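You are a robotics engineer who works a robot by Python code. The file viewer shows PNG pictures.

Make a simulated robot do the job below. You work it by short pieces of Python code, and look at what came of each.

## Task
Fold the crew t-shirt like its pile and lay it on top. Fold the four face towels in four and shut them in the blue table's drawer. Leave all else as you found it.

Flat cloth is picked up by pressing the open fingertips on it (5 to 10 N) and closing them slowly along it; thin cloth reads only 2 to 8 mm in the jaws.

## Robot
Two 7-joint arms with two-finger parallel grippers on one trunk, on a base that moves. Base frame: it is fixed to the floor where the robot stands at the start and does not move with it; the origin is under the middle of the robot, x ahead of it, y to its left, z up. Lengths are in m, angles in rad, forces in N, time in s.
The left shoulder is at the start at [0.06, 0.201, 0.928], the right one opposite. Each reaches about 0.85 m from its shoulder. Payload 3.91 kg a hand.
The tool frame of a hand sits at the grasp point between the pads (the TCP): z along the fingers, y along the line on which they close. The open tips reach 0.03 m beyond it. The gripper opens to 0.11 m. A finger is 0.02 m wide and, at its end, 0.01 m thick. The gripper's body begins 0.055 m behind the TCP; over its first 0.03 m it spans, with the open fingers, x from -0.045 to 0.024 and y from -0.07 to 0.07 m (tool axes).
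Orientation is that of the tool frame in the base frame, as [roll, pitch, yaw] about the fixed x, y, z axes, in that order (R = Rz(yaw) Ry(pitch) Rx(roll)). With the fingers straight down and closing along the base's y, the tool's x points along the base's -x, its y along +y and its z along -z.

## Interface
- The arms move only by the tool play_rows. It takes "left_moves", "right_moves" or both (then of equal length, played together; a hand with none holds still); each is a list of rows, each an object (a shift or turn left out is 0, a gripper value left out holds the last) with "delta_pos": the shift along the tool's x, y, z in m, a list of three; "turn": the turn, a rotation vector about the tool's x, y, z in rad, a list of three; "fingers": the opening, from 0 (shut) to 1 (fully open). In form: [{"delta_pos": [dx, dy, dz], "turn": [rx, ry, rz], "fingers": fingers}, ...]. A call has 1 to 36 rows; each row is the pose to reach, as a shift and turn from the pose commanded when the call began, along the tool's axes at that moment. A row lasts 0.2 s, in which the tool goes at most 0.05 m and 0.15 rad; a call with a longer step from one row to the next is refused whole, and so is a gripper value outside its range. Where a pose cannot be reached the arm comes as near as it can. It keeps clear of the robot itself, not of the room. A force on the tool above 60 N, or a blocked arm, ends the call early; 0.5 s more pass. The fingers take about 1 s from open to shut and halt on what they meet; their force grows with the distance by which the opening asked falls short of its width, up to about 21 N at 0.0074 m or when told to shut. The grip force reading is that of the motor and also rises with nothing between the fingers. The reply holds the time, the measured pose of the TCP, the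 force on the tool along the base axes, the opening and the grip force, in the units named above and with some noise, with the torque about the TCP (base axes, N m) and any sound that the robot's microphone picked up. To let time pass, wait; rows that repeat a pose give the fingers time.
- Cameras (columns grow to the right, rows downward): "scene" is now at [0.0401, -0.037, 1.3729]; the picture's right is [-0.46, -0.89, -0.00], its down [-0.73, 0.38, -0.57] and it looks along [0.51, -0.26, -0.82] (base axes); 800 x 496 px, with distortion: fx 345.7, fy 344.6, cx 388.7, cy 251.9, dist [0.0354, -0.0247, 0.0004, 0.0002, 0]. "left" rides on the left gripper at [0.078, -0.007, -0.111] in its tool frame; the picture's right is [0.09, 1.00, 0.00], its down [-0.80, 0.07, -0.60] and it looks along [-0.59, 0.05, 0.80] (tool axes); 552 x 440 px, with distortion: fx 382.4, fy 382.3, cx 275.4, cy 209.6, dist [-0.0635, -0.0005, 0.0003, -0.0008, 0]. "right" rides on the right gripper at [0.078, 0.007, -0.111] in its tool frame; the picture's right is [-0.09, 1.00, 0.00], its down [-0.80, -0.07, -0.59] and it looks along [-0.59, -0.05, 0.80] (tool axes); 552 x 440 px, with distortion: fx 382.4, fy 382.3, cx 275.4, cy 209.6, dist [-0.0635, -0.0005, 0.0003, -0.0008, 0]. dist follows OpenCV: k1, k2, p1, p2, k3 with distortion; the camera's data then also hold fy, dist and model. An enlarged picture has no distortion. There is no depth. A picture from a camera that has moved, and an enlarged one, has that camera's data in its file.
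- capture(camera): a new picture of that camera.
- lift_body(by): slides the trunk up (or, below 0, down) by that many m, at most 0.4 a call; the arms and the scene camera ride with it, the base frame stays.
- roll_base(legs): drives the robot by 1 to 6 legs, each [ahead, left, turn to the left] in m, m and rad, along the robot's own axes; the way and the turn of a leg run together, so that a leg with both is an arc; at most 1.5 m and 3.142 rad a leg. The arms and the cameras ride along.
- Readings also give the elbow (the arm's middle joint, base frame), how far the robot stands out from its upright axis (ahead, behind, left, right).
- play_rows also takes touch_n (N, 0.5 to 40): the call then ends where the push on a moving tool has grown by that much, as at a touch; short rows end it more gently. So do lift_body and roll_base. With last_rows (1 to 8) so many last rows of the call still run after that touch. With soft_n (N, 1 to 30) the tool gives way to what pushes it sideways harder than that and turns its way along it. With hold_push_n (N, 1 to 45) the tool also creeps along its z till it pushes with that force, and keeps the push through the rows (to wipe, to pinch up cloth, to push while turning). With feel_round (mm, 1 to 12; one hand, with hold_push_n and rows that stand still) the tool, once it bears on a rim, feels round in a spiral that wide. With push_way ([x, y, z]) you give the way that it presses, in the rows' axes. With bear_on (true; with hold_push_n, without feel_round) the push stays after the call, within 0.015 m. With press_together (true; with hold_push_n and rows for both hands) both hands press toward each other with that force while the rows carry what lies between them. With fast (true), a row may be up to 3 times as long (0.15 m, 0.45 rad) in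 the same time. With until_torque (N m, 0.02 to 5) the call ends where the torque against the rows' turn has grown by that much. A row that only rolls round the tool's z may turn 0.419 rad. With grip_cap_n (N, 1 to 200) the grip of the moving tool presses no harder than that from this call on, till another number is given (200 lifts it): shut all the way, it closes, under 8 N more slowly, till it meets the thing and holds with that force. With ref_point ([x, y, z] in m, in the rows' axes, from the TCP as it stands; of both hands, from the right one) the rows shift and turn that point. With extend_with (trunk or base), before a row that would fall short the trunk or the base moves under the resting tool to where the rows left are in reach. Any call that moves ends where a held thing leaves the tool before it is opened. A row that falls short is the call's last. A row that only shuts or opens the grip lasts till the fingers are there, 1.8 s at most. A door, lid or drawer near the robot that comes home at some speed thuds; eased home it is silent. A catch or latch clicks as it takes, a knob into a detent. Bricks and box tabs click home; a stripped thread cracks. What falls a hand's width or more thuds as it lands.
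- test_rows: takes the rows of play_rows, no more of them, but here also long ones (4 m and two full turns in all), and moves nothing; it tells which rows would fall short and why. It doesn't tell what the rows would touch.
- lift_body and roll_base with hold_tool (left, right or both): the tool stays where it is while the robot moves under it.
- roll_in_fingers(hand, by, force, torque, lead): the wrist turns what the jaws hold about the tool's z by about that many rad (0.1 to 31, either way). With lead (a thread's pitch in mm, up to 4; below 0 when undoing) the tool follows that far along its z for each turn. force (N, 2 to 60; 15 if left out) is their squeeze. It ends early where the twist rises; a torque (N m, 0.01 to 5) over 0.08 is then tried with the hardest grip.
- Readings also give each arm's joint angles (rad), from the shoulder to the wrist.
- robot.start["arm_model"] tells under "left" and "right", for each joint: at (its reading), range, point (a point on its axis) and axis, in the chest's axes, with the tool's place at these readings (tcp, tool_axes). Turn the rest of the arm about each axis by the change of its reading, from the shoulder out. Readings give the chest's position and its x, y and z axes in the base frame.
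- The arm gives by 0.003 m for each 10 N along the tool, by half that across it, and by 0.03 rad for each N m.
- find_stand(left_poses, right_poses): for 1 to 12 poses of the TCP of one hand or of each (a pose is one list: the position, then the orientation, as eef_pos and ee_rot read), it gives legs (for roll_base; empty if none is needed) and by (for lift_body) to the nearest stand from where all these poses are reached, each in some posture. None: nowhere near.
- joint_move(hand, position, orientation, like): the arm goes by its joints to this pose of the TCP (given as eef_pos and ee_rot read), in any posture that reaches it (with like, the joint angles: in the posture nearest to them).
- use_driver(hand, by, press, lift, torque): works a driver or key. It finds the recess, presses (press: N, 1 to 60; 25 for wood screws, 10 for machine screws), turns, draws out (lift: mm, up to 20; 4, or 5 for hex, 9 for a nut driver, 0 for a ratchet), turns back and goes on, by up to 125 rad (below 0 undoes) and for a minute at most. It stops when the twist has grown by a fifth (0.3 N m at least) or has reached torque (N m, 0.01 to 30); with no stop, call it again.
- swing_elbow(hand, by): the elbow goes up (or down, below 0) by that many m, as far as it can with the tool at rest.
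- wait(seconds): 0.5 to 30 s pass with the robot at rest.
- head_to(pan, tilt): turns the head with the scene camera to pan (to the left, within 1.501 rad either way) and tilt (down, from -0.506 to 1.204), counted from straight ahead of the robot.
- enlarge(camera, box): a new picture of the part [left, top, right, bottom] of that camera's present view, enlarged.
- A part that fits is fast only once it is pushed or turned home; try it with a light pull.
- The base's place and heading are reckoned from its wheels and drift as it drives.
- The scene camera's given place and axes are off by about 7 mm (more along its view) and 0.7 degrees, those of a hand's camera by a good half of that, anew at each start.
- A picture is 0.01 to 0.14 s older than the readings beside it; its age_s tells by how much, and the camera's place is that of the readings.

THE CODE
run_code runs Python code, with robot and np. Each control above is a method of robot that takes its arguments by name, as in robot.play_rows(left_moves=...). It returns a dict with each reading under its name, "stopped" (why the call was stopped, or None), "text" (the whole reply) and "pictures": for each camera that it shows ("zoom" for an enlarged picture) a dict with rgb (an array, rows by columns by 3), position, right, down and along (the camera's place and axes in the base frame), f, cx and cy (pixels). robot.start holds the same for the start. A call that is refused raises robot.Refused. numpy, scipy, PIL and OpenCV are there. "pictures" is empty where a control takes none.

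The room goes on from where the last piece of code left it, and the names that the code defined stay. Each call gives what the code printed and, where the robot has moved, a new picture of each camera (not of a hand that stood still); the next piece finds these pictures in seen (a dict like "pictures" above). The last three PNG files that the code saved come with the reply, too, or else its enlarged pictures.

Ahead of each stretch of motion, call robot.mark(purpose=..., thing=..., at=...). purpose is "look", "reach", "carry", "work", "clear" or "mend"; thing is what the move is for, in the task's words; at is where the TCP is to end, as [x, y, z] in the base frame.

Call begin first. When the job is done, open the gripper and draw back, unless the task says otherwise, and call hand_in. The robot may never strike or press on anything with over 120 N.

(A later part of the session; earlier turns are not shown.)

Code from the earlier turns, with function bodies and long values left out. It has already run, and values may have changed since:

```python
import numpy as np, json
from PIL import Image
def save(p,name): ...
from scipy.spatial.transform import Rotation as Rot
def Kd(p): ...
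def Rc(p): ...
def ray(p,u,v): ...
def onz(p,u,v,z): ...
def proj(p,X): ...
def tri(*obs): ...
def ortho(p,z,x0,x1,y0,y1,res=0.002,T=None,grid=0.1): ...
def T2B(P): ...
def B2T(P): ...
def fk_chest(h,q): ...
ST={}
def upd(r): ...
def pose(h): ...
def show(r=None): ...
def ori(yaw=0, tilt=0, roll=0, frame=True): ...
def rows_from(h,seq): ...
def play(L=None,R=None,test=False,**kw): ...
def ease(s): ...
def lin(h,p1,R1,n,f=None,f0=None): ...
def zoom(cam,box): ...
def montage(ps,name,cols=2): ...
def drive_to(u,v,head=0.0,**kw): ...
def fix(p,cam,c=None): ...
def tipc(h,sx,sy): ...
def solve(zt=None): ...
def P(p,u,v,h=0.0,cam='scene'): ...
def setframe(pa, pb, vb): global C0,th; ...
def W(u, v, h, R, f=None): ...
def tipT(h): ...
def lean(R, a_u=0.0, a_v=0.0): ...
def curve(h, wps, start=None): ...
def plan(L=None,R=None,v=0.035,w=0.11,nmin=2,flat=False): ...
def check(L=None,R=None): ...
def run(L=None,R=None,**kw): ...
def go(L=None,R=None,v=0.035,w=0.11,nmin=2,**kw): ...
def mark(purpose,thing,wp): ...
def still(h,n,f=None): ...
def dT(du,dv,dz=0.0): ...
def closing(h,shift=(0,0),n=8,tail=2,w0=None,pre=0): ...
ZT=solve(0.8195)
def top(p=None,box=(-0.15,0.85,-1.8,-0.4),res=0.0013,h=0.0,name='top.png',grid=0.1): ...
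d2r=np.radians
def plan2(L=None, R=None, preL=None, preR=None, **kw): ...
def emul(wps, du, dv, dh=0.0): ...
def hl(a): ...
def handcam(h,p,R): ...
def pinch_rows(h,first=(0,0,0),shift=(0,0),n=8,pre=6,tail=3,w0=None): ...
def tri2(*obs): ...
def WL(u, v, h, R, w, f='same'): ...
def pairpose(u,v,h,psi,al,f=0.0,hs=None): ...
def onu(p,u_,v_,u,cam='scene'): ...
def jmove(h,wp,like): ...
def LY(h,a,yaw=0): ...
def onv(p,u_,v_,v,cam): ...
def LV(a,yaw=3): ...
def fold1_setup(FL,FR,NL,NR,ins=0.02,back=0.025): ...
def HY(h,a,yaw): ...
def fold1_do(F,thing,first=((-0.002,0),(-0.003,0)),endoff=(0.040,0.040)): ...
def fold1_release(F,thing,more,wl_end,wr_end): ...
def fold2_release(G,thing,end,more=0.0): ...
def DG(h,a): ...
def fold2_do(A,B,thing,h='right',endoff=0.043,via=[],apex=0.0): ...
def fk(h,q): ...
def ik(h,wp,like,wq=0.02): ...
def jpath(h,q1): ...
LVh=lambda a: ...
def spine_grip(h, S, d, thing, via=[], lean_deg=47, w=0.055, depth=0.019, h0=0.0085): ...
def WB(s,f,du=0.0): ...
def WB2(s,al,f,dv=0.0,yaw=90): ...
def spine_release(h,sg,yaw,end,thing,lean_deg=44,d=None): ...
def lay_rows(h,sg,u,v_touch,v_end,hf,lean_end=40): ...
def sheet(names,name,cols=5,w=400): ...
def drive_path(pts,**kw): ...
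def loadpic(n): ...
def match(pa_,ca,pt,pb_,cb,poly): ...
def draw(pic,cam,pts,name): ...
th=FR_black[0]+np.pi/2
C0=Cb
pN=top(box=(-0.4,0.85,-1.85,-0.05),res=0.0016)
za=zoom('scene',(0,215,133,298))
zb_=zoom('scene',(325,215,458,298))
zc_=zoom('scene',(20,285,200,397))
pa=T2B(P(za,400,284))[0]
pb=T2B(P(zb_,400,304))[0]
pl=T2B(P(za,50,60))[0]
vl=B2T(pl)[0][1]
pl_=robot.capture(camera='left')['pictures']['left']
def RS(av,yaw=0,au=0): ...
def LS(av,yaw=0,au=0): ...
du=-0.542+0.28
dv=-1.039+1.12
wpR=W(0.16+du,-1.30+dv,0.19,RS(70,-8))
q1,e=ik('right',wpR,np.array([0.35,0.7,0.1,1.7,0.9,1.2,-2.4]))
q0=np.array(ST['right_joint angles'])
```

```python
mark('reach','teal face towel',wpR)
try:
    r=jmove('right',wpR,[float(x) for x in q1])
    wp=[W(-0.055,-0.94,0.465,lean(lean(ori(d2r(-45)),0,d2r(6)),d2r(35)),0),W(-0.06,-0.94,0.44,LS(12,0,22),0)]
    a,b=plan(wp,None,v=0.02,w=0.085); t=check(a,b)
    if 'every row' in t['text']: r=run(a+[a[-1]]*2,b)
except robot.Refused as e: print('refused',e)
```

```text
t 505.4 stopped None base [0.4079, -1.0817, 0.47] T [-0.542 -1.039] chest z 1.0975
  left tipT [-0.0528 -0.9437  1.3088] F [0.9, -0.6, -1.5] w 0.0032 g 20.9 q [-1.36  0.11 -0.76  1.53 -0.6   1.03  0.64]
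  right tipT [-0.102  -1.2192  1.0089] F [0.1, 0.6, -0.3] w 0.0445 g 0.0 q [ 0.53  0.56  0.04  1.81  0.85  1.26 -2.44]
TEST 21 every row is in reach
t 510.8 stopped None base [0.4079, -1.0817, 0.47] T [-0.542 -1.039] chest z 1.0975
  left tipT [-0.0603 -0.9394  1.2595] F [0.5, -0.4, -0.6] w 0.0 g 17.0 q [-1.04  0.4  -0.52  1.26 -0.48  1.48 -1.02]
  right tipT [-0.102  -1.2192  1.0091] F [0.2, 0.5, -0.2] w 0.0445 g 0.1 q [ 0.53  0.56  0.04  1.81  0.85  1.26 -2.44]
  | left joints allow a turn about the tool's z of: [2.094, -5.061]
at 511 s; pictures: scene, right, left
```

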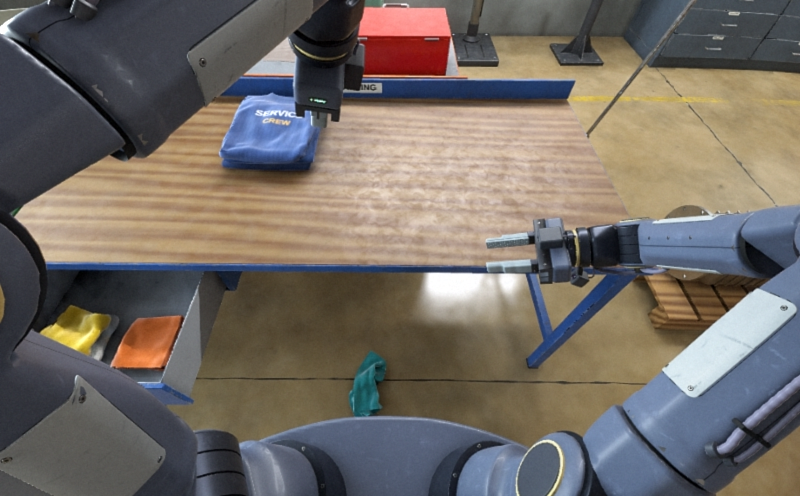

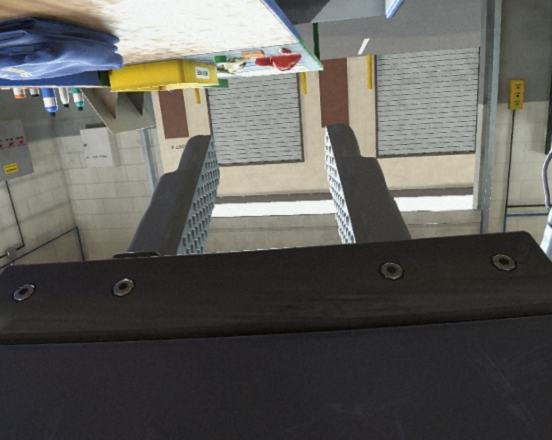

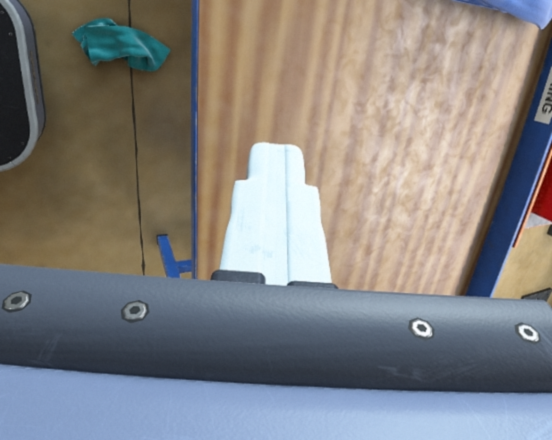

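```python
print(r['text'])
zf=zoom('scene',(302,342,435,425)); zfl=zoom('left',(60,5,180,100))
montage([zf,zfl],'m1.png',2)
Image.fromarray(ortho(fix(zf,'scene'),0.01,-0.3,0.2,-1.2,-0.7,0.0006,T=T2B,grid=0.05)).save('o1.png')
```

```text
time: 510.8
left_eef_pos: [0.7876, -0.7877, 1.2867]
left_ee_rot: [2.747, -0.195, 2.117]
left_force: [0.5, -0.4, -0.6]
left_mean force: [0.52, -0.2, -0.55]
left_wrist_torque: [0.08, 0.05, 0.03]
left_width: 0.0
left_grip_force: 17.0
left_joint angles: [-1.037, 0.398, -0.524, 1.258, -0.48, 1.484, -1.021]
left_elbow: [0.428, -0.843, 1.429]
right_eef_pos: [0.8917, -1.0726, 1.0194]
right_ee_rot: [3.136, 1.222, -1.248]
right_force: [0.2, 0.5, -0.2]
right_mean force: [0.13, 0.56, -0.16]
right_wrist_torque: [0.0, 0.01, 0.05]
right_width: 0.0445
right_grip_force: 0.1
right_joint angles: [0.529, 0.559, 0.037, 1.813, 0.848, 1.265, -2.436]
right_elbow: [0.772, -1.327, 1.336]
left joints allow a turn about the tool's z of: [2.094, -5.061]
trunk travel left (down, up): [-0.542, 0.048]
robot x, y, heading: [0.4079, -1.0817, 0.47]
stands out: [0.51, 0.29, 0.3, 0.46]
chest position: [0.4088, -1.0812, 1.0975]
chest axes: [[0.8915, 0.453, -0.0017], [-0.453, 0.8915, 0.0008], [0.0018, 0.0, 1.0]]
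head pan, tilt: [0.0, 0.951]
at 511 s; pictures: m1.png, o1.png
```

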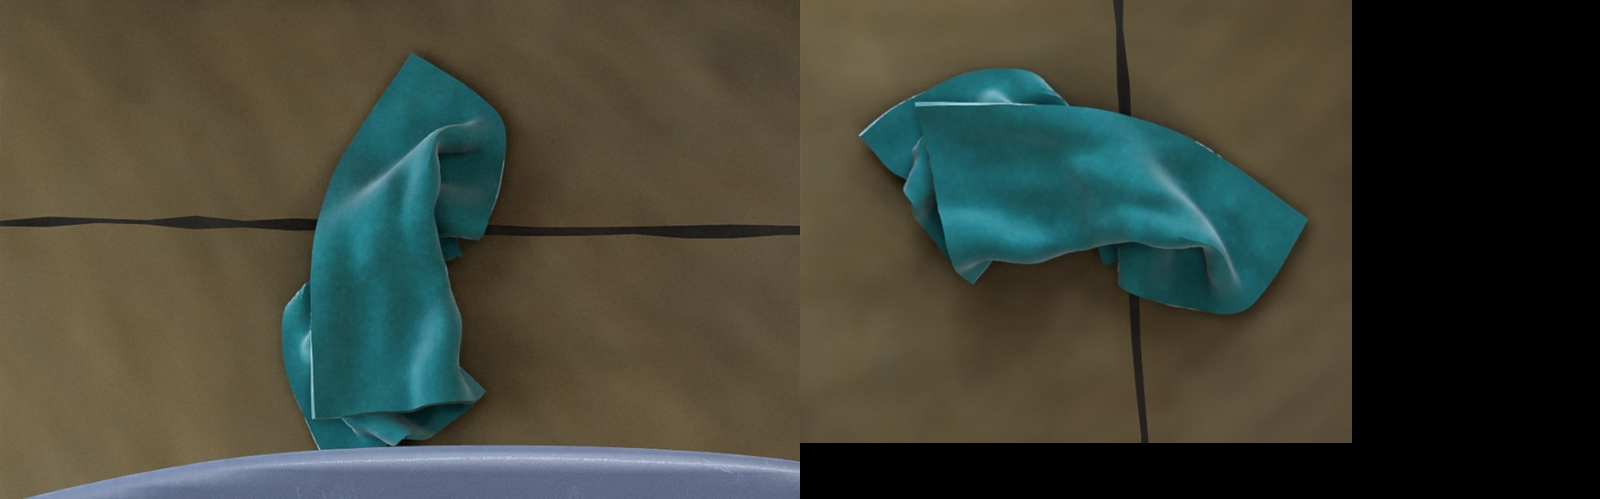

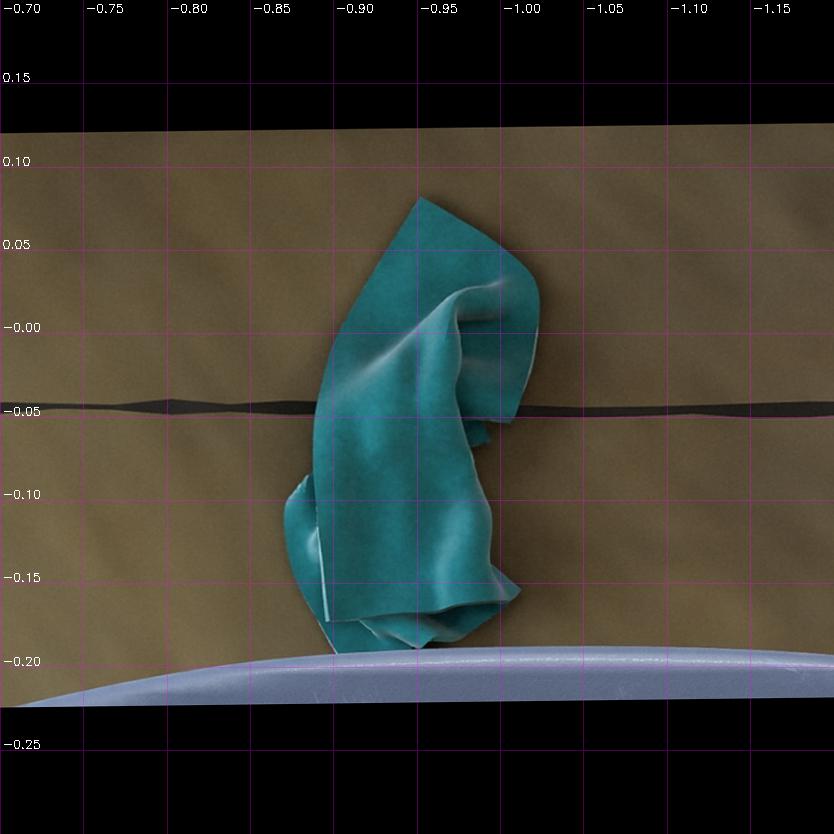

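```python
print('A',tri2((zf,'scene',413,53),(zfl,'left',507,219)),'B',tri2((zf,'scene',314,418),(zfl,'left',117,104)))
Rf=ori(d2r(-76),d2r(10))
wl=W(-0.15,-0.92,-0.04,Rf,0.036); wr=W(-0.19,-1.27,0.16,RS(35,-8),0.036)
ql,e=ik('left',wl,np.array([-0.4,0.9,-0.1,1.9,-0.3,0.6,-1.3])); print(np.round(ql,2),e)
print(np.round(B2T(fk('left',ql)[2]),2))
keep=list(ST['chest position']); ST['chest position']=[keep[0],keep[1],keep[2]-0.53]
for wp_ in[W(0.04,-0.96,-ZT+0.08,Rf),W(0.046,-0.96,-ZT,Rf)]:
    ql2,e=ik('left',wp_,ql); print(np.round(ql2,2),e); print(np.round(B2T(fk('left',ql2)[2])[[1,3,5]],2))
ST['chest position']=keep
a,b=plan([W(-0.13,-0.93,0.26,ori(d2r(-82),d2r(8)),0.02),wl],[W(-0.15,-1.245,0.175,RS(52,-8),0.04),wr],v=0.035); t=check(a,b)
```

```text
A (array([ 0.0972, -0.9518, -0.8495]), [0.0012, 0.0012]) B (array([-0.1685, -0.8965, -0.8258]), [0.0013, 0.0013])
[-0.22  0.92 -0.21  2.05 -0.13  0.16 -1.12] 0.00018388334193045398
[[-0.48 -0.89  0.95]
 [-0.48 -0.84  1.1 ]
 [-0.41 -0.83  1.16]
 [-0.22 -0.82  1.31]
 [-0.2  -0.84  1.21]
 [-0.16 -0.88  1.01]
 [-0.16 -0.89  0.94]]
[-0.05  1.61 -0.13  0.93 -0.1   0.57 -1.2 ] 0.000666158536091389
[[-0.48 -0.84  0.57]
 [-0.15 -0.86  0.56]
 [ 0.03 -0.92  0.31]]
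[ 0.02  1.89 -0.13  0.56 -0.09  0.65 -1.24] 0.0013574788994312678
[[-0.48 -0.84  0.57]
 [-0.16 -0.86  0.46]
 [ 0.04 -0.92  0.23]]
TEST 15 every row is in reach
at 511 s; pictures: scene
```

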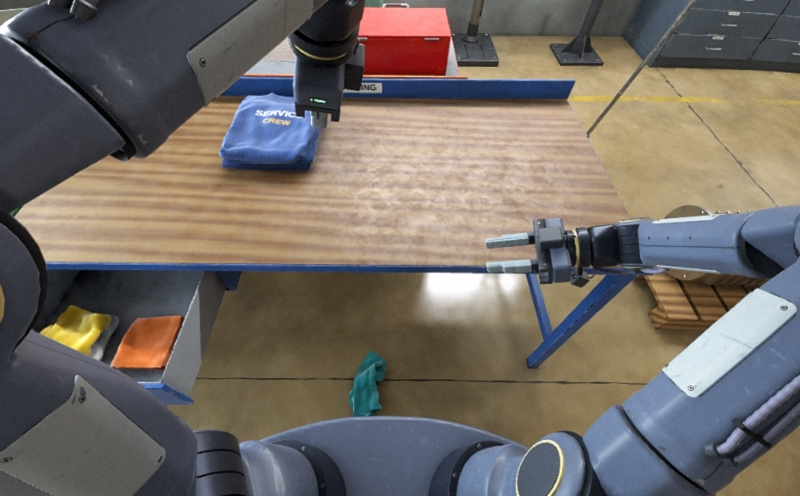

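```python
wl=W(-0.14,-0.92,0.06,Rf,0.036)
robot.mark(purpose='mend',thing='teal face towel',at=[float(x) for x in W(0.046,-0.96,-ZT,Rf)[0]])
a,b=plan([W(-0.12,-0.93,0.27,ori(d2r(-82),d2r(8)),0.02),wl],[W(-0.15,-1.245,0.175,RS(52,-8),0.04),wr],v=0.038); t=check(a,b)
if 'every row' in t['text']:
    r=run(a,b)
    r=upd(robot.lift_body(by=-0.4)); show(r)
    if not r['stopped']: r=upd(robot.lift_body(by=-0.13)); show(r)
```

```text
TEST 12 every row is in reach
t 513.8 stopped None base [0.4079, -1.0817, 0.47] T [-0.542 -1.039] chest z 1.0971
  left tipT [-0.1413 -0.9194  0.8792] F [0.1, -0.1, -0.3] w 0.0361 g 0.1 q [-0.48  0.66 -0.41  2.06  0.14  0.46 -1.32]
  right tipT [-0.1904 -1.2696  0.9786] F [-0.4, 0.4, 0.0] w 0.037 g 0.1 q [ 0.36  0.19 -0.1   2.1   0.37  0.92 -2.13]
  | left joints allow a turn about the tool's z of: [2.793, -5.236]
  | right joints allow a turn about the tool's z of: [5.934, -0.873]
t 519.4 stopped None base [0.4079, -1.0817, 0.47] T [-0.542 -1.039] chest z 0.6969
  left tipT [-0.1419 -0.9194  0.4794] F [0.0, -0.1, -0.2] w 0.0361 g 0.1 q [-0.49  0.66 -0.43  2.06  0.16  0.46 -1.34]
  right tipT [-0.1908 -1.2693  0.5795] F [-0.4, 0.2, -0.1] w 0.037 g 0.1 q [ 0.33  0.19 -0.13  2.1   0.37  0.92 -2.13]
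t 521.6 stopped None base [0.4079, -1.0817, 0.47] T [-0.542 -1.039] chest z 0.5674
  left tipT [-0.1419 -0.919   0.3497] F [0.3, -0.2, -0.3] w 0.0361 g 0.1 q [-0.49  0.66 -0.43  2.06  0.17  0.46 -1.34]
  right tipT [-0.1911 -1.269   0.4498] F [-0.4, 0.1, 0.4] w 0.037 g 0.0 q [ 0.33  0.19 -0.13  2.1   0.37  0.92 -2.13]
at 522 s; pictures: scene, right, left
```

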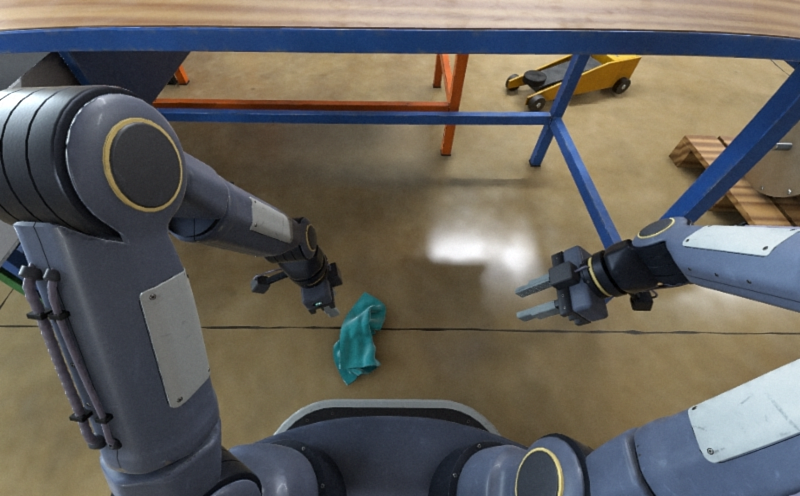

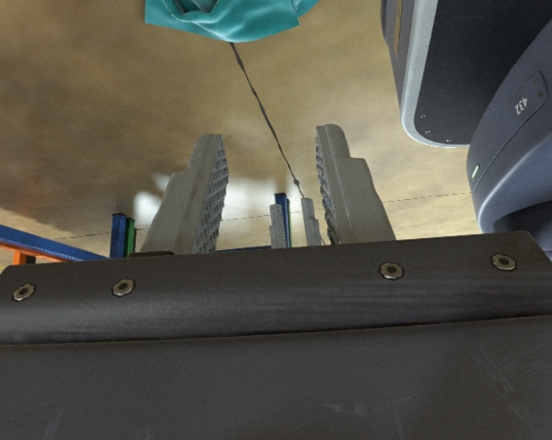

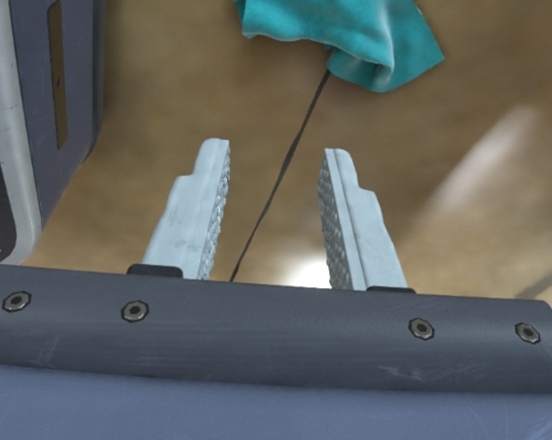

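```python
zf=zoom('scene',(290,285,450,385)); zfl=zoom('left',(310,0,460,120))
montage([zf,zfl],'m1.png',2)
Image.fromarray(ortho(fix(zf,'scene'),0.004,-0.25,0.15,-1.15,-0.75,0.0005,T=T2B,grid=0.05)).save('o1.png')
```

```text
at 522 s; pictures: m1.png, o1.png
```

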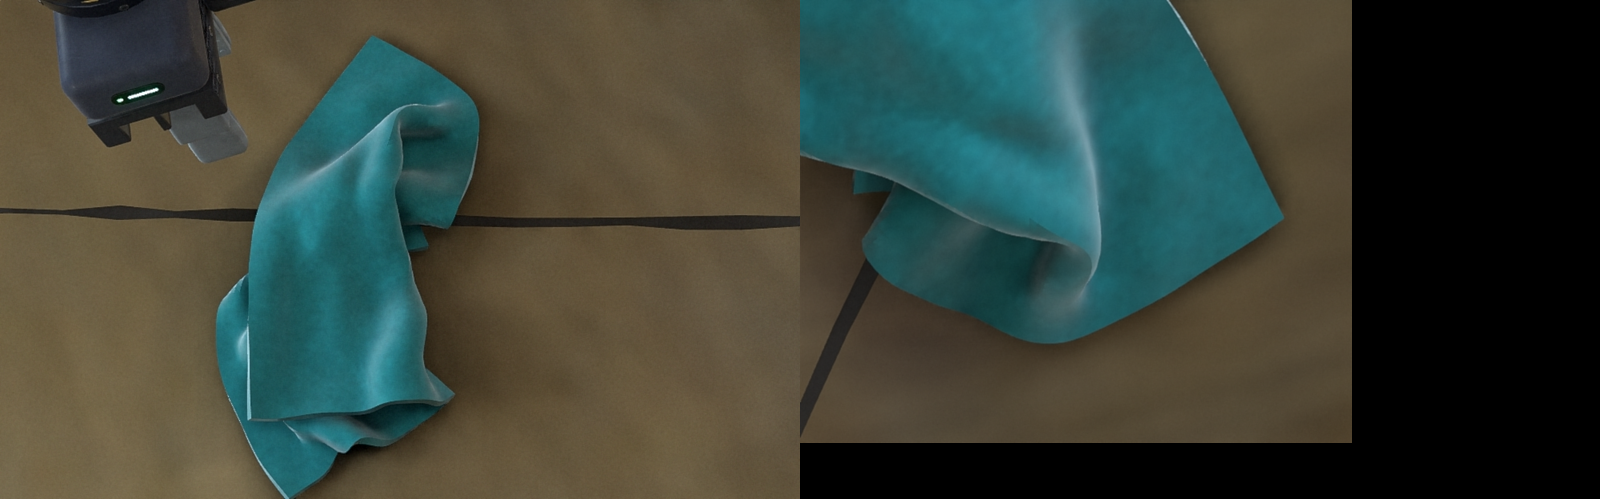

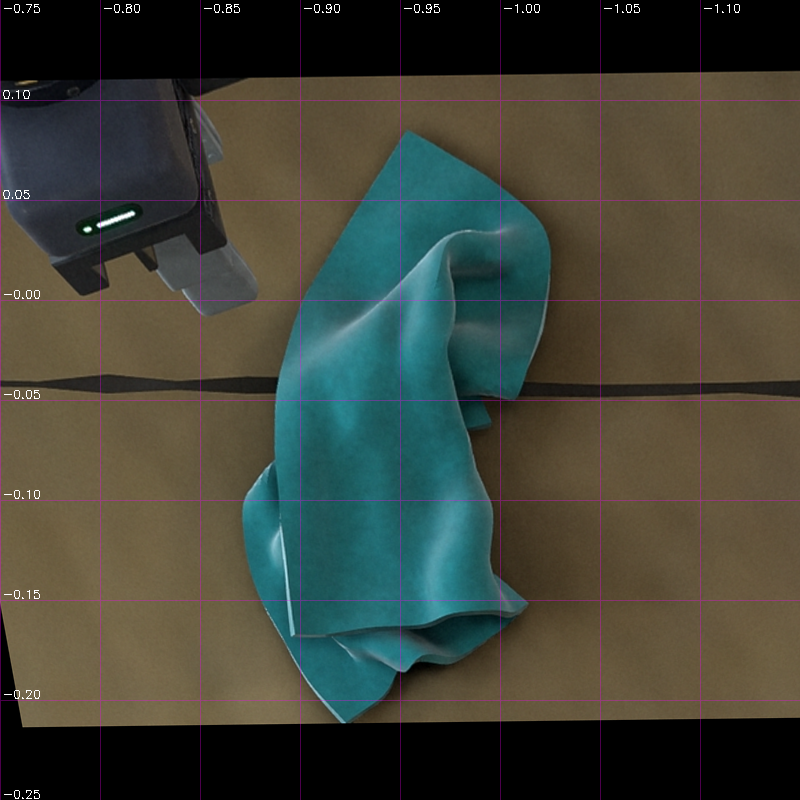

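```python
print(tri2((zf,'scene',373,36),(zfl,'left',483,216)),P(zfl,483,216,h=-ZT+0.004,cam='left'),P(zf,373,36,h=-ZT+0.004))
Rf=ori(d2r(-79),d2r(8))
wp=[W(-0.02,-0.945,-ZT+0.17,Rf,0.036),W(0.05,-0.955,-ZT+0.045,Rf,0.036)]
a,b=plan(wp,None,v=0.033); t=check(a,b)
if 'every row' in t['text']: r=run(a,b)
zfl=zoom('left',(130,0,430,240))
```

```text
(array([ 0.0863, -0.9541, -0.8163]), [0.001, 0.001]) [ 0.08678656 -0.95386876  0.004     ] [ 0.08444609 -0.95418287  0.004     ]
TEST 12 every row is in reach
t 525.0 stopped None base [0.4079, -1.0817, 0.47] T [-0.542 -1.039] chest z 0.5673
  left tipT [ 0.0511 -0.9578  0.0443] F [-0.1, -0.2, -0.1] w 0.0361 g 0.0 q [-0.1   1.77 -0.33  0.7   0.18  0.67 -1.36]
  right tipT [-0.1907 -1.2691  0.4488] F [-0.5, 0.1, 0.0] w 0.037 g 0.1 q [ 0.33  0.19 -0.13  2.1   0.37  0.92 -2.13]
  | left joints allow a turn about the tool's z of: [1.92, -4.712]
at 525 s; pictures: scene, left, 513_zoom.png
```

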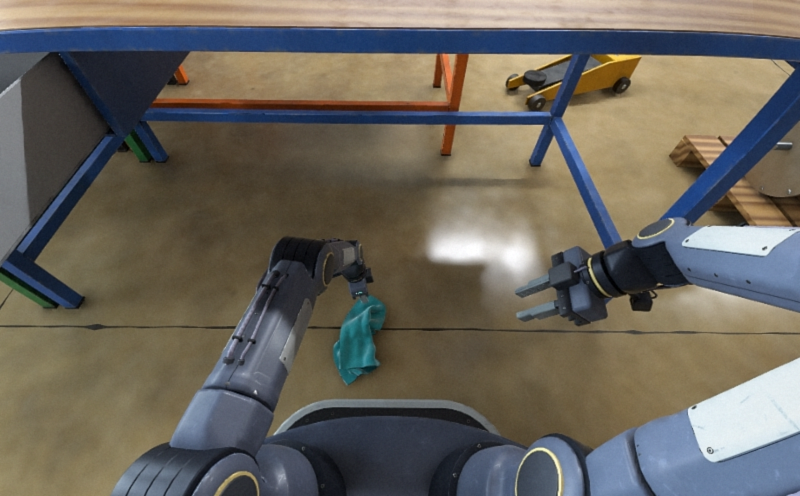

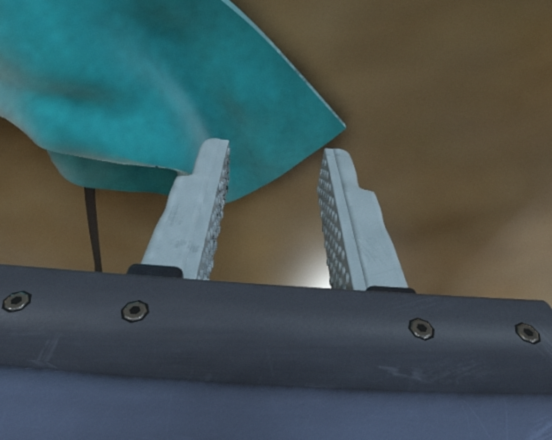

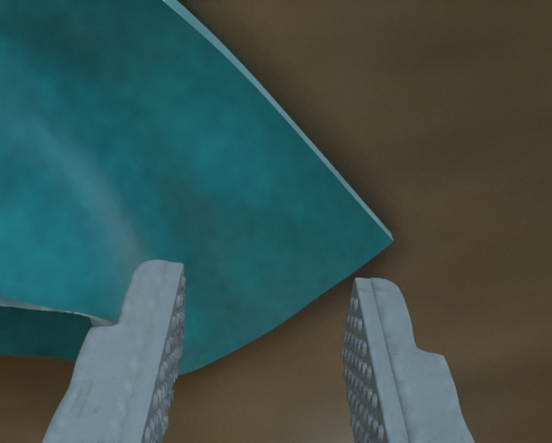

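```python
A_=P(zfl,393,239,h=-ZT+0.004,cam='left'); print(A_)
dA=np.array([np.cos(d2r(192)),np.sin(d2r(192))]); c_=A_[:2]+dA*0.036
a,_=plan([W(*c_,-ZT+0.013,Rf,0.039)],None,v=0.016); r=run(a,None)
r=run(pinch_rows('left',(0,0,-0.003),(0,0),n=8,pre=6),None,hold_push_n=7)
```

```text
[ 0.08552371 -0.95526281  0.004     ]
t 526.2 stopped None base [0.4079, -1.0817, 0.47] T [-0.542 -1.039] chest z 0.5673
  left tipT [ 0.0501 -0.9631  0.0136] F [-0.2, 0.1, 0.0] w 0.0391 g 0.1 q [-0.07  1.88 -0.34  0.57  0.17  0.69 -1.35]
  right tipT [-0.1907 -1.2691  0.4488] F [-0.5, 0.3, 0.0] w 0.037 g 0.1 q [ 0.33  0.19 -0.13  2.1   0.37  0.92 -2.13]
  | left joints allow a turn about the tool's z of: [1.745, -4.538]
t 536.2 stopped None base [0.4079, -1.0817, 0.47] T [-0.542 -1.039] chest z 0.5673
  left tipT [ 0.0505 -0.9636  0.0044] F [-1.9, 0.5, 7.1] w 0.0065 g 8.6 q [-0.06  1.92 -0.35  0.5   0.16  0.72 -1.33]
  right tipT [-0.1908 -1.2691  0.4488] F [-0.5, 0.1, 0.0] w 0.037 g 0.0 q [ 0.33  0.19 -0.13  2.1   0.37  0.92 -2.13]
  | left joints allow a turn about the tool's z of: [1.745, -4.538]
at 536 s; pictures: scene, left
```

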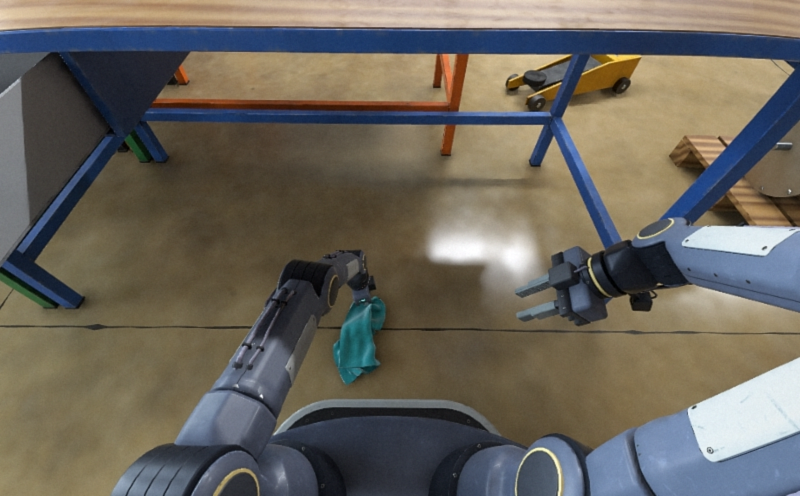

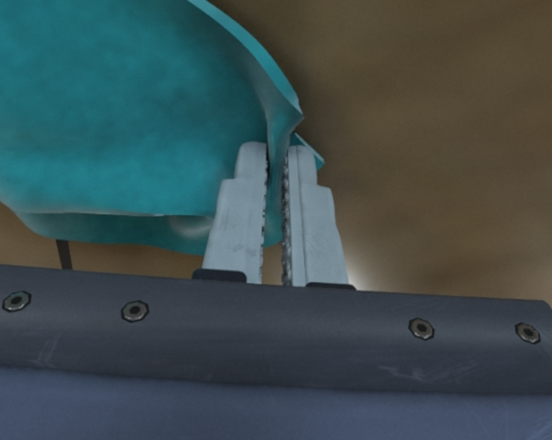

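```python
Rh=ori(d2r(-70),d2r(10))
wp=[W(0.04,-0.963,-ZT+0.07,Rf,0),W(-0.05,-0.955,-ZT+0.26,ori(d2r(-75),d2r(9)),0),W(-0.135,-0.945,-ZT+0.44,Rh,0)]
robot.mark(purpose='mend',thing='teal face towel',at=[float(x) for x in W(-0.135,-0.945,0.15,Rh)[0]])
a,b=plan(wp,None,v=0.026); t=check(a,b)
if 'every row' in t['text']:
    r=run(a,b)
    if ST['left_width']>0.003:
        r=upd(robot.lift_body(by=0.4)); show(r)
        if not r['stopped']: r=upd(robot.lift_body(by=0.13)); show(r)
```

```text
TEST 20 every row is in reach
t 540.8 stopped None base [0.4079, -1.0817, 0.47] T [-0.542 -1.039] chest z 0.5674
  left tipT [-0.1372 -0.9417  0.437 ] F [-0.3, -0.1, -0.9] w 0.0053 g 17.3 q [-0.72  0.48 -0.53  2.    0.08  0.7  -1.07]
  right tipT [-0.1908 -1.269   0.4488] F [-0.6, 0.1, 0.2] w 0.037 g 0.1 q [ 0.33  0.19 -0.13  2.1   0.37  0.92 -2.13]
  | left joints allow a turn about the tool's z of: [2.967, -4.887]
t 546.0 stopped None base [0.4079, -1.0817, 0.47] T [-0.542 -1.039] chest z 0.9675
  left tipT [-0.1366 -0.9417  0.8364] F [0.0, 0.0, -1.0] w 0.0053 g 16.9 q [-0.73  0.49 -0.55  2.    0.1   0.7  -1.08]
  right tipT [-0.1908 -1.2692  0.8481] F [-0.5, 0.0, -0.1] w 0.037 g 0.0 q [ 0.34  0.19 -0.12  2.1   0.37  0.92 -2.13]
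t 548.2 stopped None base [0.4079, -1.0817, 0.47] T [-0.542 -1.039] chest z 1.0972
  left tipT [-0.136  -0.9423  0.9666] F [-0.1, -0.3, -0.6] w 0.0053 g 17.3 q [-0.73  0.49 -0.55  1.99  0.09  0.7  -1.07]
  right tipT [-0.1906 -1.2696  0.9782] F [-0.6, 0.1, 0.1] w 0.037 g 0.1 q [ 0.34  0.19 -0.12  2.1   0.37  0.92 -2.13]
at 548 s; pictures: scene, right, left
```

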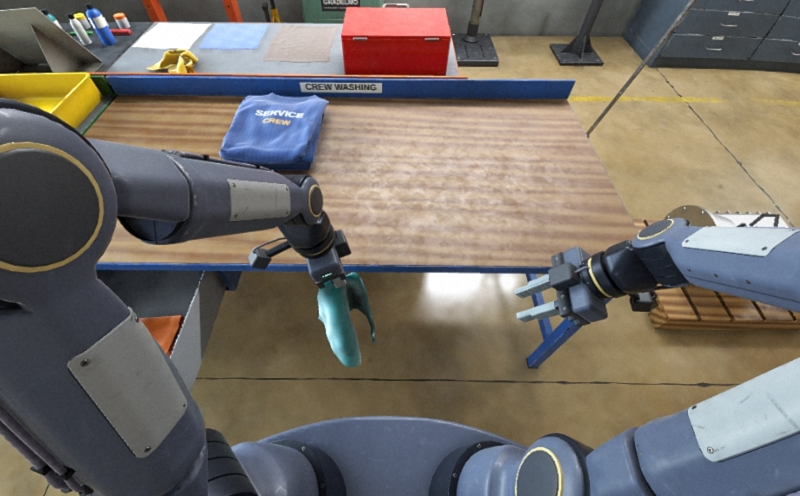

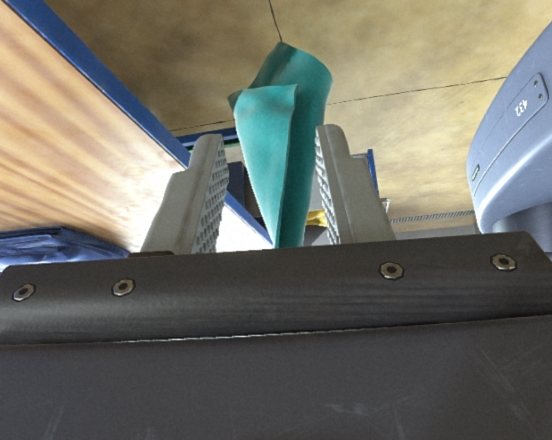

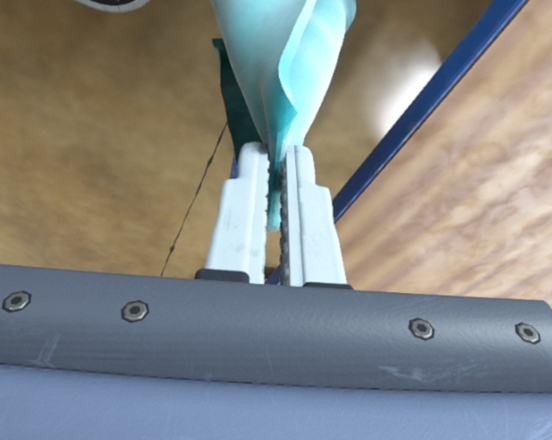

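```python
z1=zoom('scene',(265,265,435,372)); z2=zoom('right',(130,20,430,260)); z3=zoom('left',(140,0,420,225))
montage([z1,z2,z3],'m1.png',2)
```

```text
at 550 s; pictures: m1.png
```

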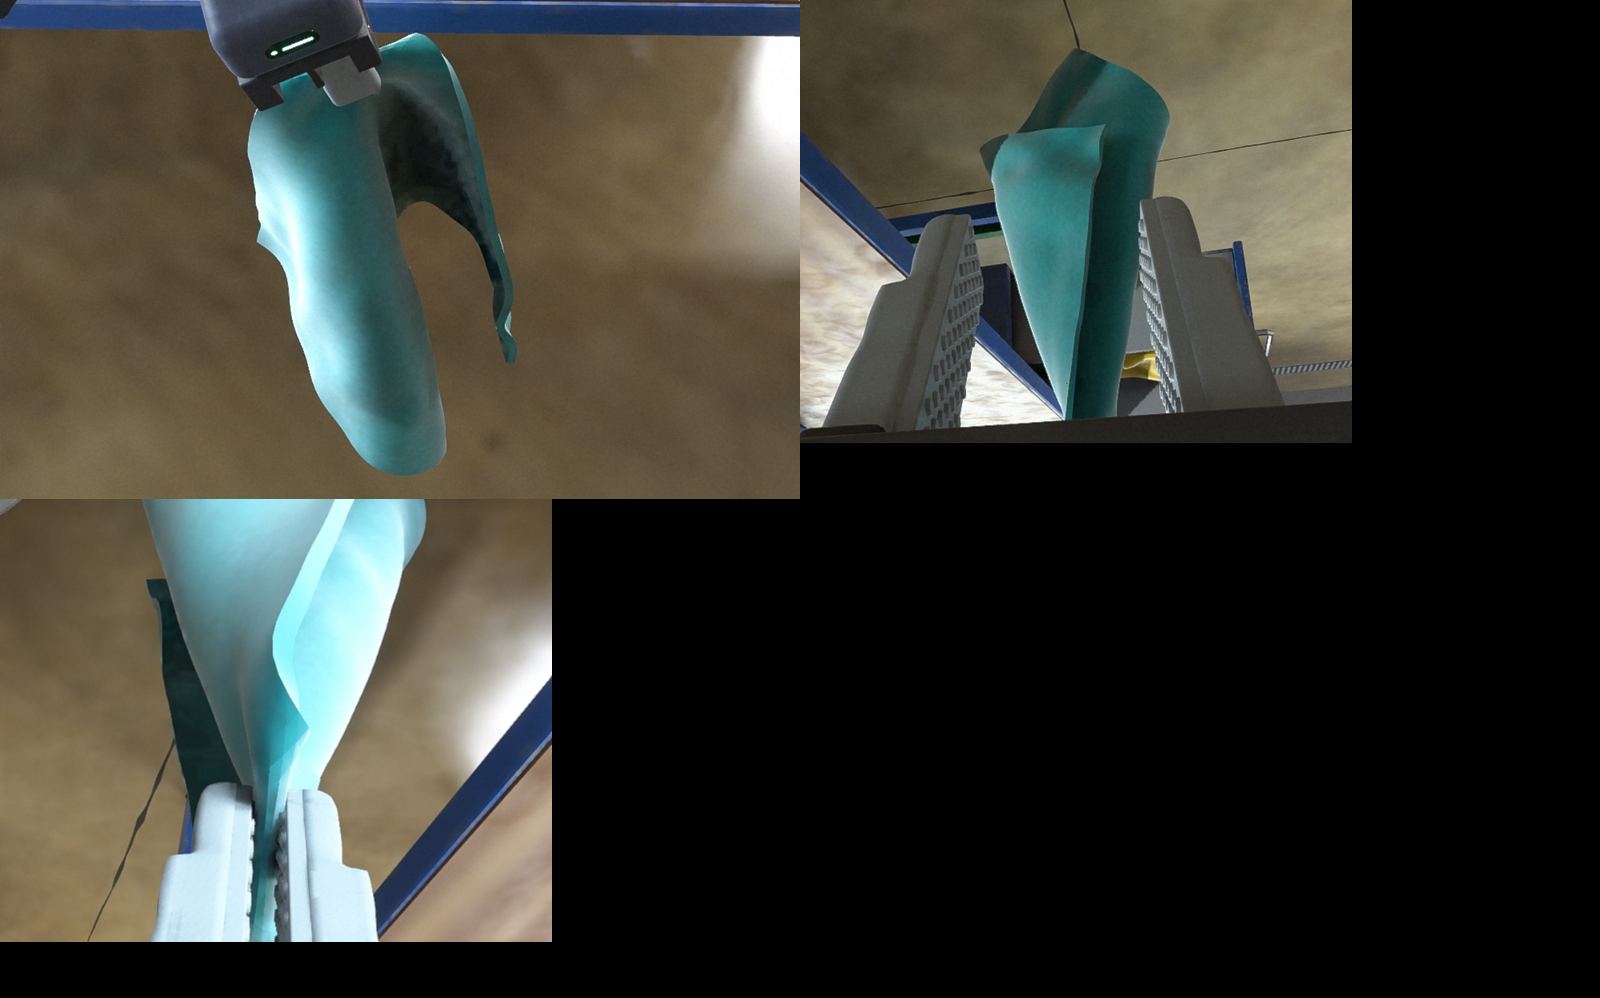

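```python
wp=[W(-0.02,-0.938,0.13,lean(ori(d2r(-58),d2r(12)),d2r(8)),0),W(0.125,-0.935,0.06,DG('left',18),0)]
wr_=[W(-0.15,-1.28,0.16,RS(24,-15),0.036),W(-0.10,-1.29,0.15,lean(ori(d2r(65),d2r(14)),d2r(0)),0.036)]
robot.mark(purpose='carry',thing='teal face towel',at=[float(x) for x in W(0.40,-1.02,0.06,DG('left',18))[0]])
a,b=plan(wp,wr_,v=0.024); t=check(a,b)
if 'every row' in t['text']:
    r=run(a,b)
    if ST['left_width']>0.003: r=drive_to(-0.265,-1.125); show(r)
pN=top(box=(-0.1,0.6,-1.45,-0.7),res=0.001)
```

```text
TEST 13 every row is in reach
t 553.9 stopped None base [0.4079, -1.0817, 0.47] T [-0.542 -1.039] chest z 1.0975
  left tipT [ 0.1247 -0.9344  0.8795] F [-0.3, -0.5, -1.0] w 0.005 g 21.2 q [-0.33  1.02 -0.39  1.37  0.33  0.35 -1.04]
  right tipT [-0.0999 -1.2892  0.9693] F [-0.9, 0.0, 0.1] w 0.037 g 0.0 q [ 0.01  0.34 -0.2   1.88 -0.05  0.8  -1.32]
  | left joints allow a turn about the tool's z of: [2.967, -4.538]
  | right joints allow a turn about the tool's z of: [5.236, -2.618]
legs [[ 0.277 -0.087 -0.006]]
t 556.4 stopped None base [0.6959, -1.0347, 0.466] T [-0.264 -1.126] chest z 1.0975
  left tipT [ 0.4044 -1.023   0.8798] F [0.1, -0.2, -0.7] w 0.005 g 21.2 q [-0.33  1.02 -0.39  1.38  0.33  0.35 -1.04]
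  right tipT [ 0.1794 -1.3774  0.9694] F [-0.7, 0.0, -0.1] w 0.037 g 0.2 q [ 0.01  0.34 -0.2   1.88 -0.05  0.8  -1.32]
at 556 s; pictures: scene, right, left, top.png
```

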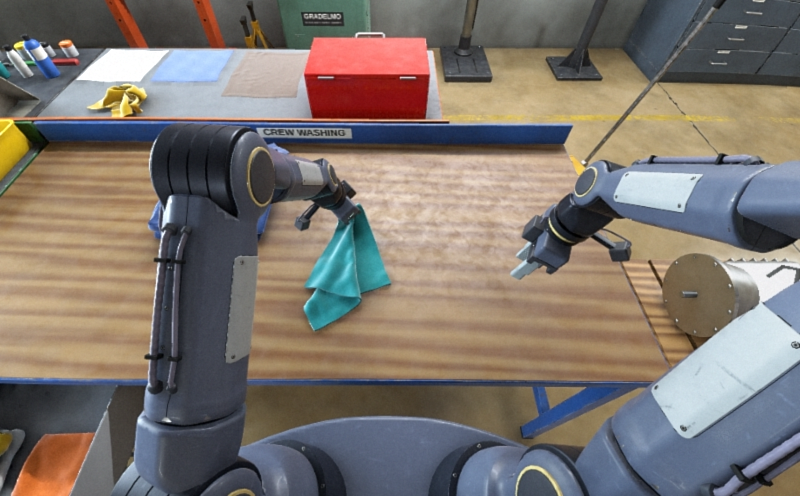

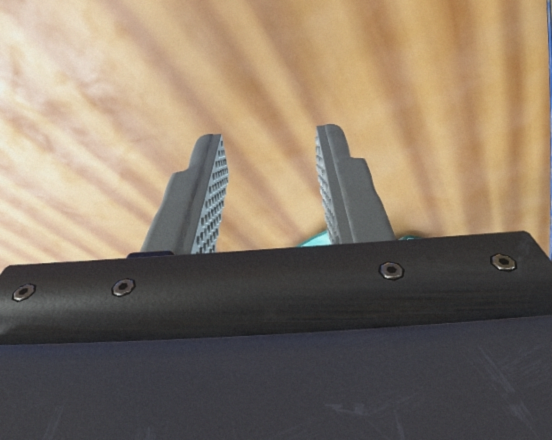

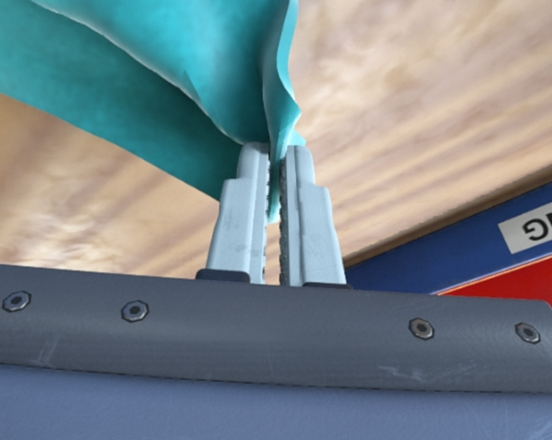

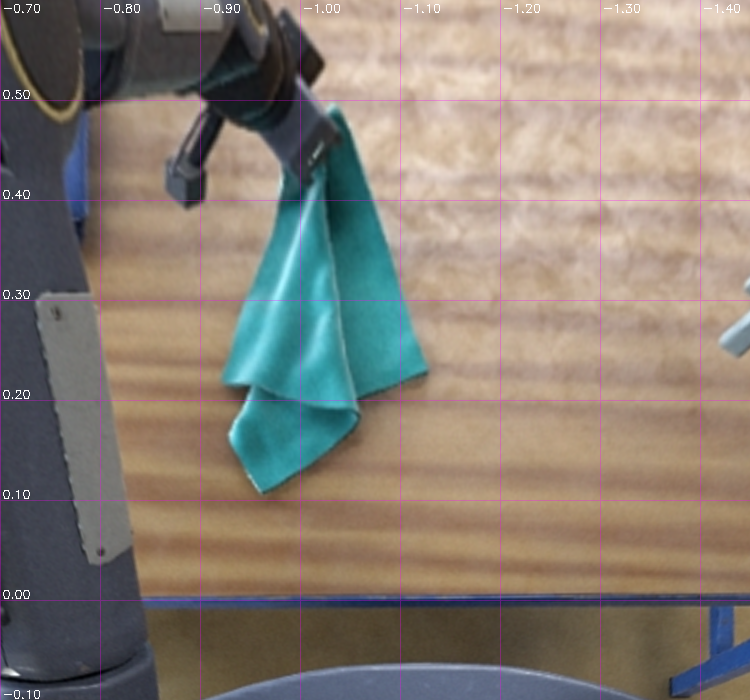

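```python
z1=zoom('scene',(290,230,450,335)); Image.fromarray(ortho(fix(z1,'scene'),ZT+0.005,0.08,0.40,-1.2,-0.88,0.0005,T=T2B,grid=0.05)).save('o1.png')
Rp=ori(d2r(-24),d2r(6))
wr_=[W(0.21,-1.23,0.11,ori(d2r(15),d2r(9)),0.038),W(0.24,-1.10,0.045,Rp,0.038)]
wl_=[W(0.404,-1.023,0.058,DG('left',9),0),W(0.404,-1.023,0.055,DG('left',1),0)]
mark('reach','teal face towel',W(0.242,-1.096,0.004,Rp))
a,b=plan(wl_,wr_,v=0.03,w=0.115); t=check(a,b)
if 'every row' in t['text']: r=run(a,b)
zr=zoom('right',(120,0,420,240)); Image.fromarray(zr['rgb']).save('a.png')
```

```text
TEST 15 every row is in reach
t 560.5 stopped None base [0.696, -1.0347, 0.466] T [-0.264 -1.126] chest z 1.0975
  left tipT [ 0.4032 -1.0236  0.8741] F [-0.3, -0.1, -0.7] w 0.0048 g 20.8 q [-0.31  1.15 -0.45  1.03  0.29  0.86 -0.9 ]
  right tipT [ 0.2398 -1.0997  0.8644] F [-0.7, 0.2, 0.1] w 0.037 g 0.1 q [-0.86  1.13 -0.58  1.48  0.19  0.74  0.8 ]
  | left joints allow a turn about the tool's z of: [2.618, -2.443]
  | right joints allow a turn about the tool's z of: [2.618, -4.538]
at 560 s; pictures: scene, right, left, o1.png, a.png
```

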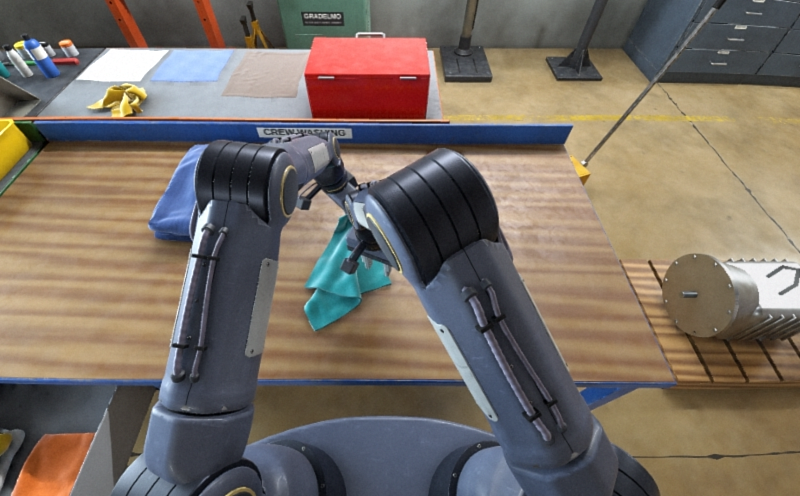

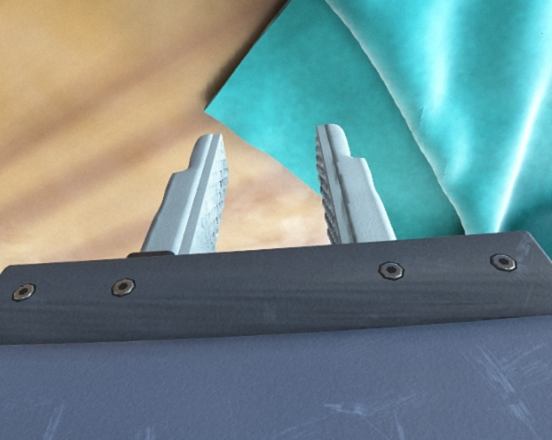

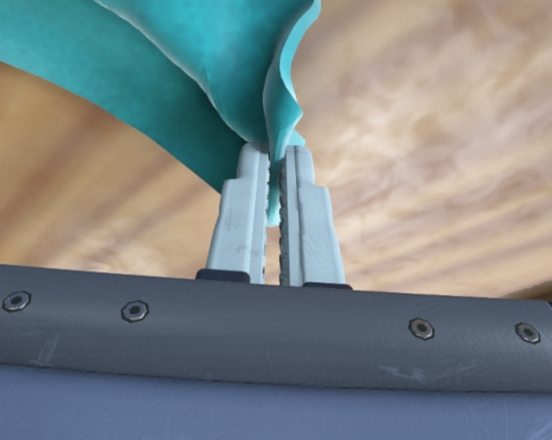

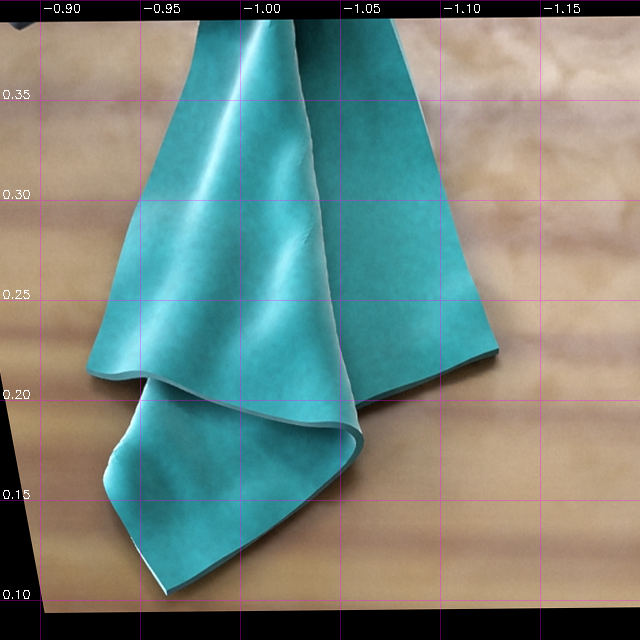

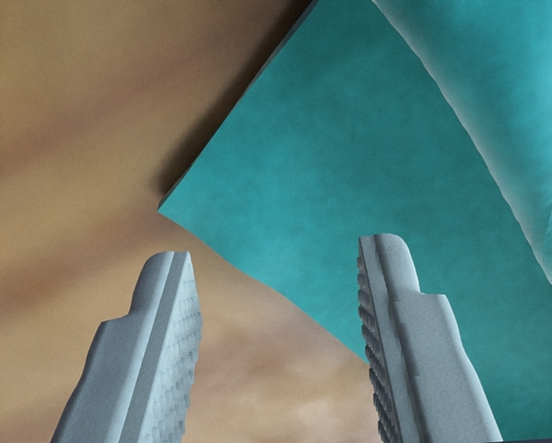

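```python
B_=P(zr,158,210,h=0.0055,cam='right'); e1=P(zr,365,362,h=0.0055,cam='right')-B_; e2=P(zr,315,2,h=0.0055,cam='right')-B_
dB=e1[:2]/np.linalg.norm(e1[:2])+e2[:2]/np.linalg.norm(e2[:2]); dB/=np.linalg.norm(dB); print(B_,np.degrees(np.arctan2(dB[1],dB[0])))
c_=B_[:2]+dB*0.036; print(c_)
if np.linalg.norm(c_-[0.242,-1.096])<0.015:
    _,b=plan(None,[W(*c_,0.013,Rp,0.039)],v=0.016); r=run(None,b)
    r=run(None,pinch_rows('right',(0,0,-0.003),(0,0),n=8,pre=5),hold_push_n=7)
```

```text
[ 0.22645633 -1.12972491  0.8245783 ] 65.14523591424236
[ 0.24158783 -1.09705937]
t 561.5 stopped None base [0.696, -1.0347, 0.466] T [-0.264 -1.126] chest z 1.0975
  left tipT [ 0.4033 -1.0234  0.874 ] F [-0.3, -0.2, -0.5] w 0.0048 g 21.0 q [-0.31  1.15 -0.45  1.03  0.29  0.86 -0.9 ]
  right tipT [ 0.2422 -1.0972  0.8317] F [-0.6, 0.2, 0.1] w 0.037 g 0.0 q [-0.82  1.2  -0.56  1.46  0.2   0.69  0.8 ]
  | right joints allow a turn about the tool's z of: [2.618, -4.538]
t 567.0 stopped None base [0.696, -1.0347, 0.466] T [-0.264 -1.126] chest z 1.0976
  left tipT [ 0.4031 -1.0234  0.8743] F [-0.4, -0.1, -0.7] w 0.005 g 20.9 q [-0.31  1.15 -0.45  1.02  0.29  0.86 -0.9 ]
  right tipT [ 0.2432 -1.0967  0.8234] F [-1.3, -1.2, 9.1] w 0.0 g 16.3 q [-0.8   1.21 -0.54  1.46  0.2   0.67  0.79]
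  | right joints allow a turn about the tool's z of: [2.618, -4.538]
at 567 s; pictures: scene, right
```

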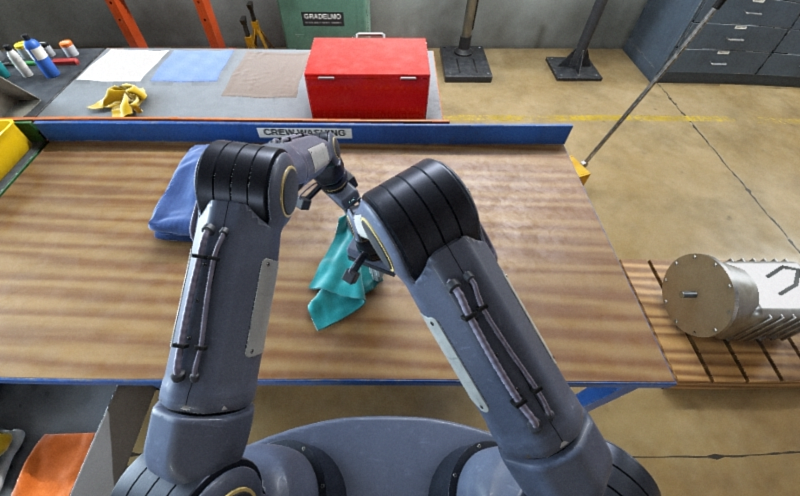

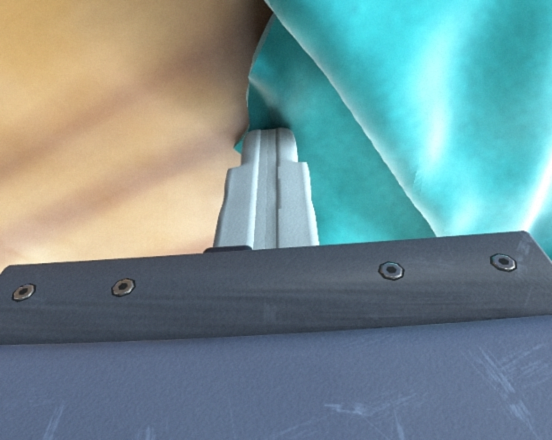

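```python
robot.mark(purpose='mend',thing='teal face towel',at=[float(x) for x in W(*c_,0.004,Rp)[0]])
_,b=plan(None,[W(*c_,0.018,Rp,0.008),W(*c_,0.04,Rp,0.044)],v=0.014); r=run(None,b+[b[-1]])
zr=zoom('right',(120,0,420,240)); Image.fromarray(zr['rgb']).save('a.png')
```

```text
t 568.3 stopped None base [0.696, -1.0347, 0.466] T [-0.264 -1.126] chest z 1.0975
  left tipT [ 0.4033 -1.0233  0.8741] F [-0.3, 0.0, -0.5] w 0.0048 g 20.6 q [-0.31  1.15 -0.45  1.03  0.29  0.86 -0.9 ]
  right tipT [ 0.241  -1.0978  0.8562] F [-0.8, 0.1, 0.0] w 0.0437 g 0.1 q [-0.84  1.15 -0.56  1.47  0.19  0.74  0.81]
  | right joints allow a turn about the tool's z of: [2.618, -4.538]
at 568 s; pictures: scene, right, a.png
```

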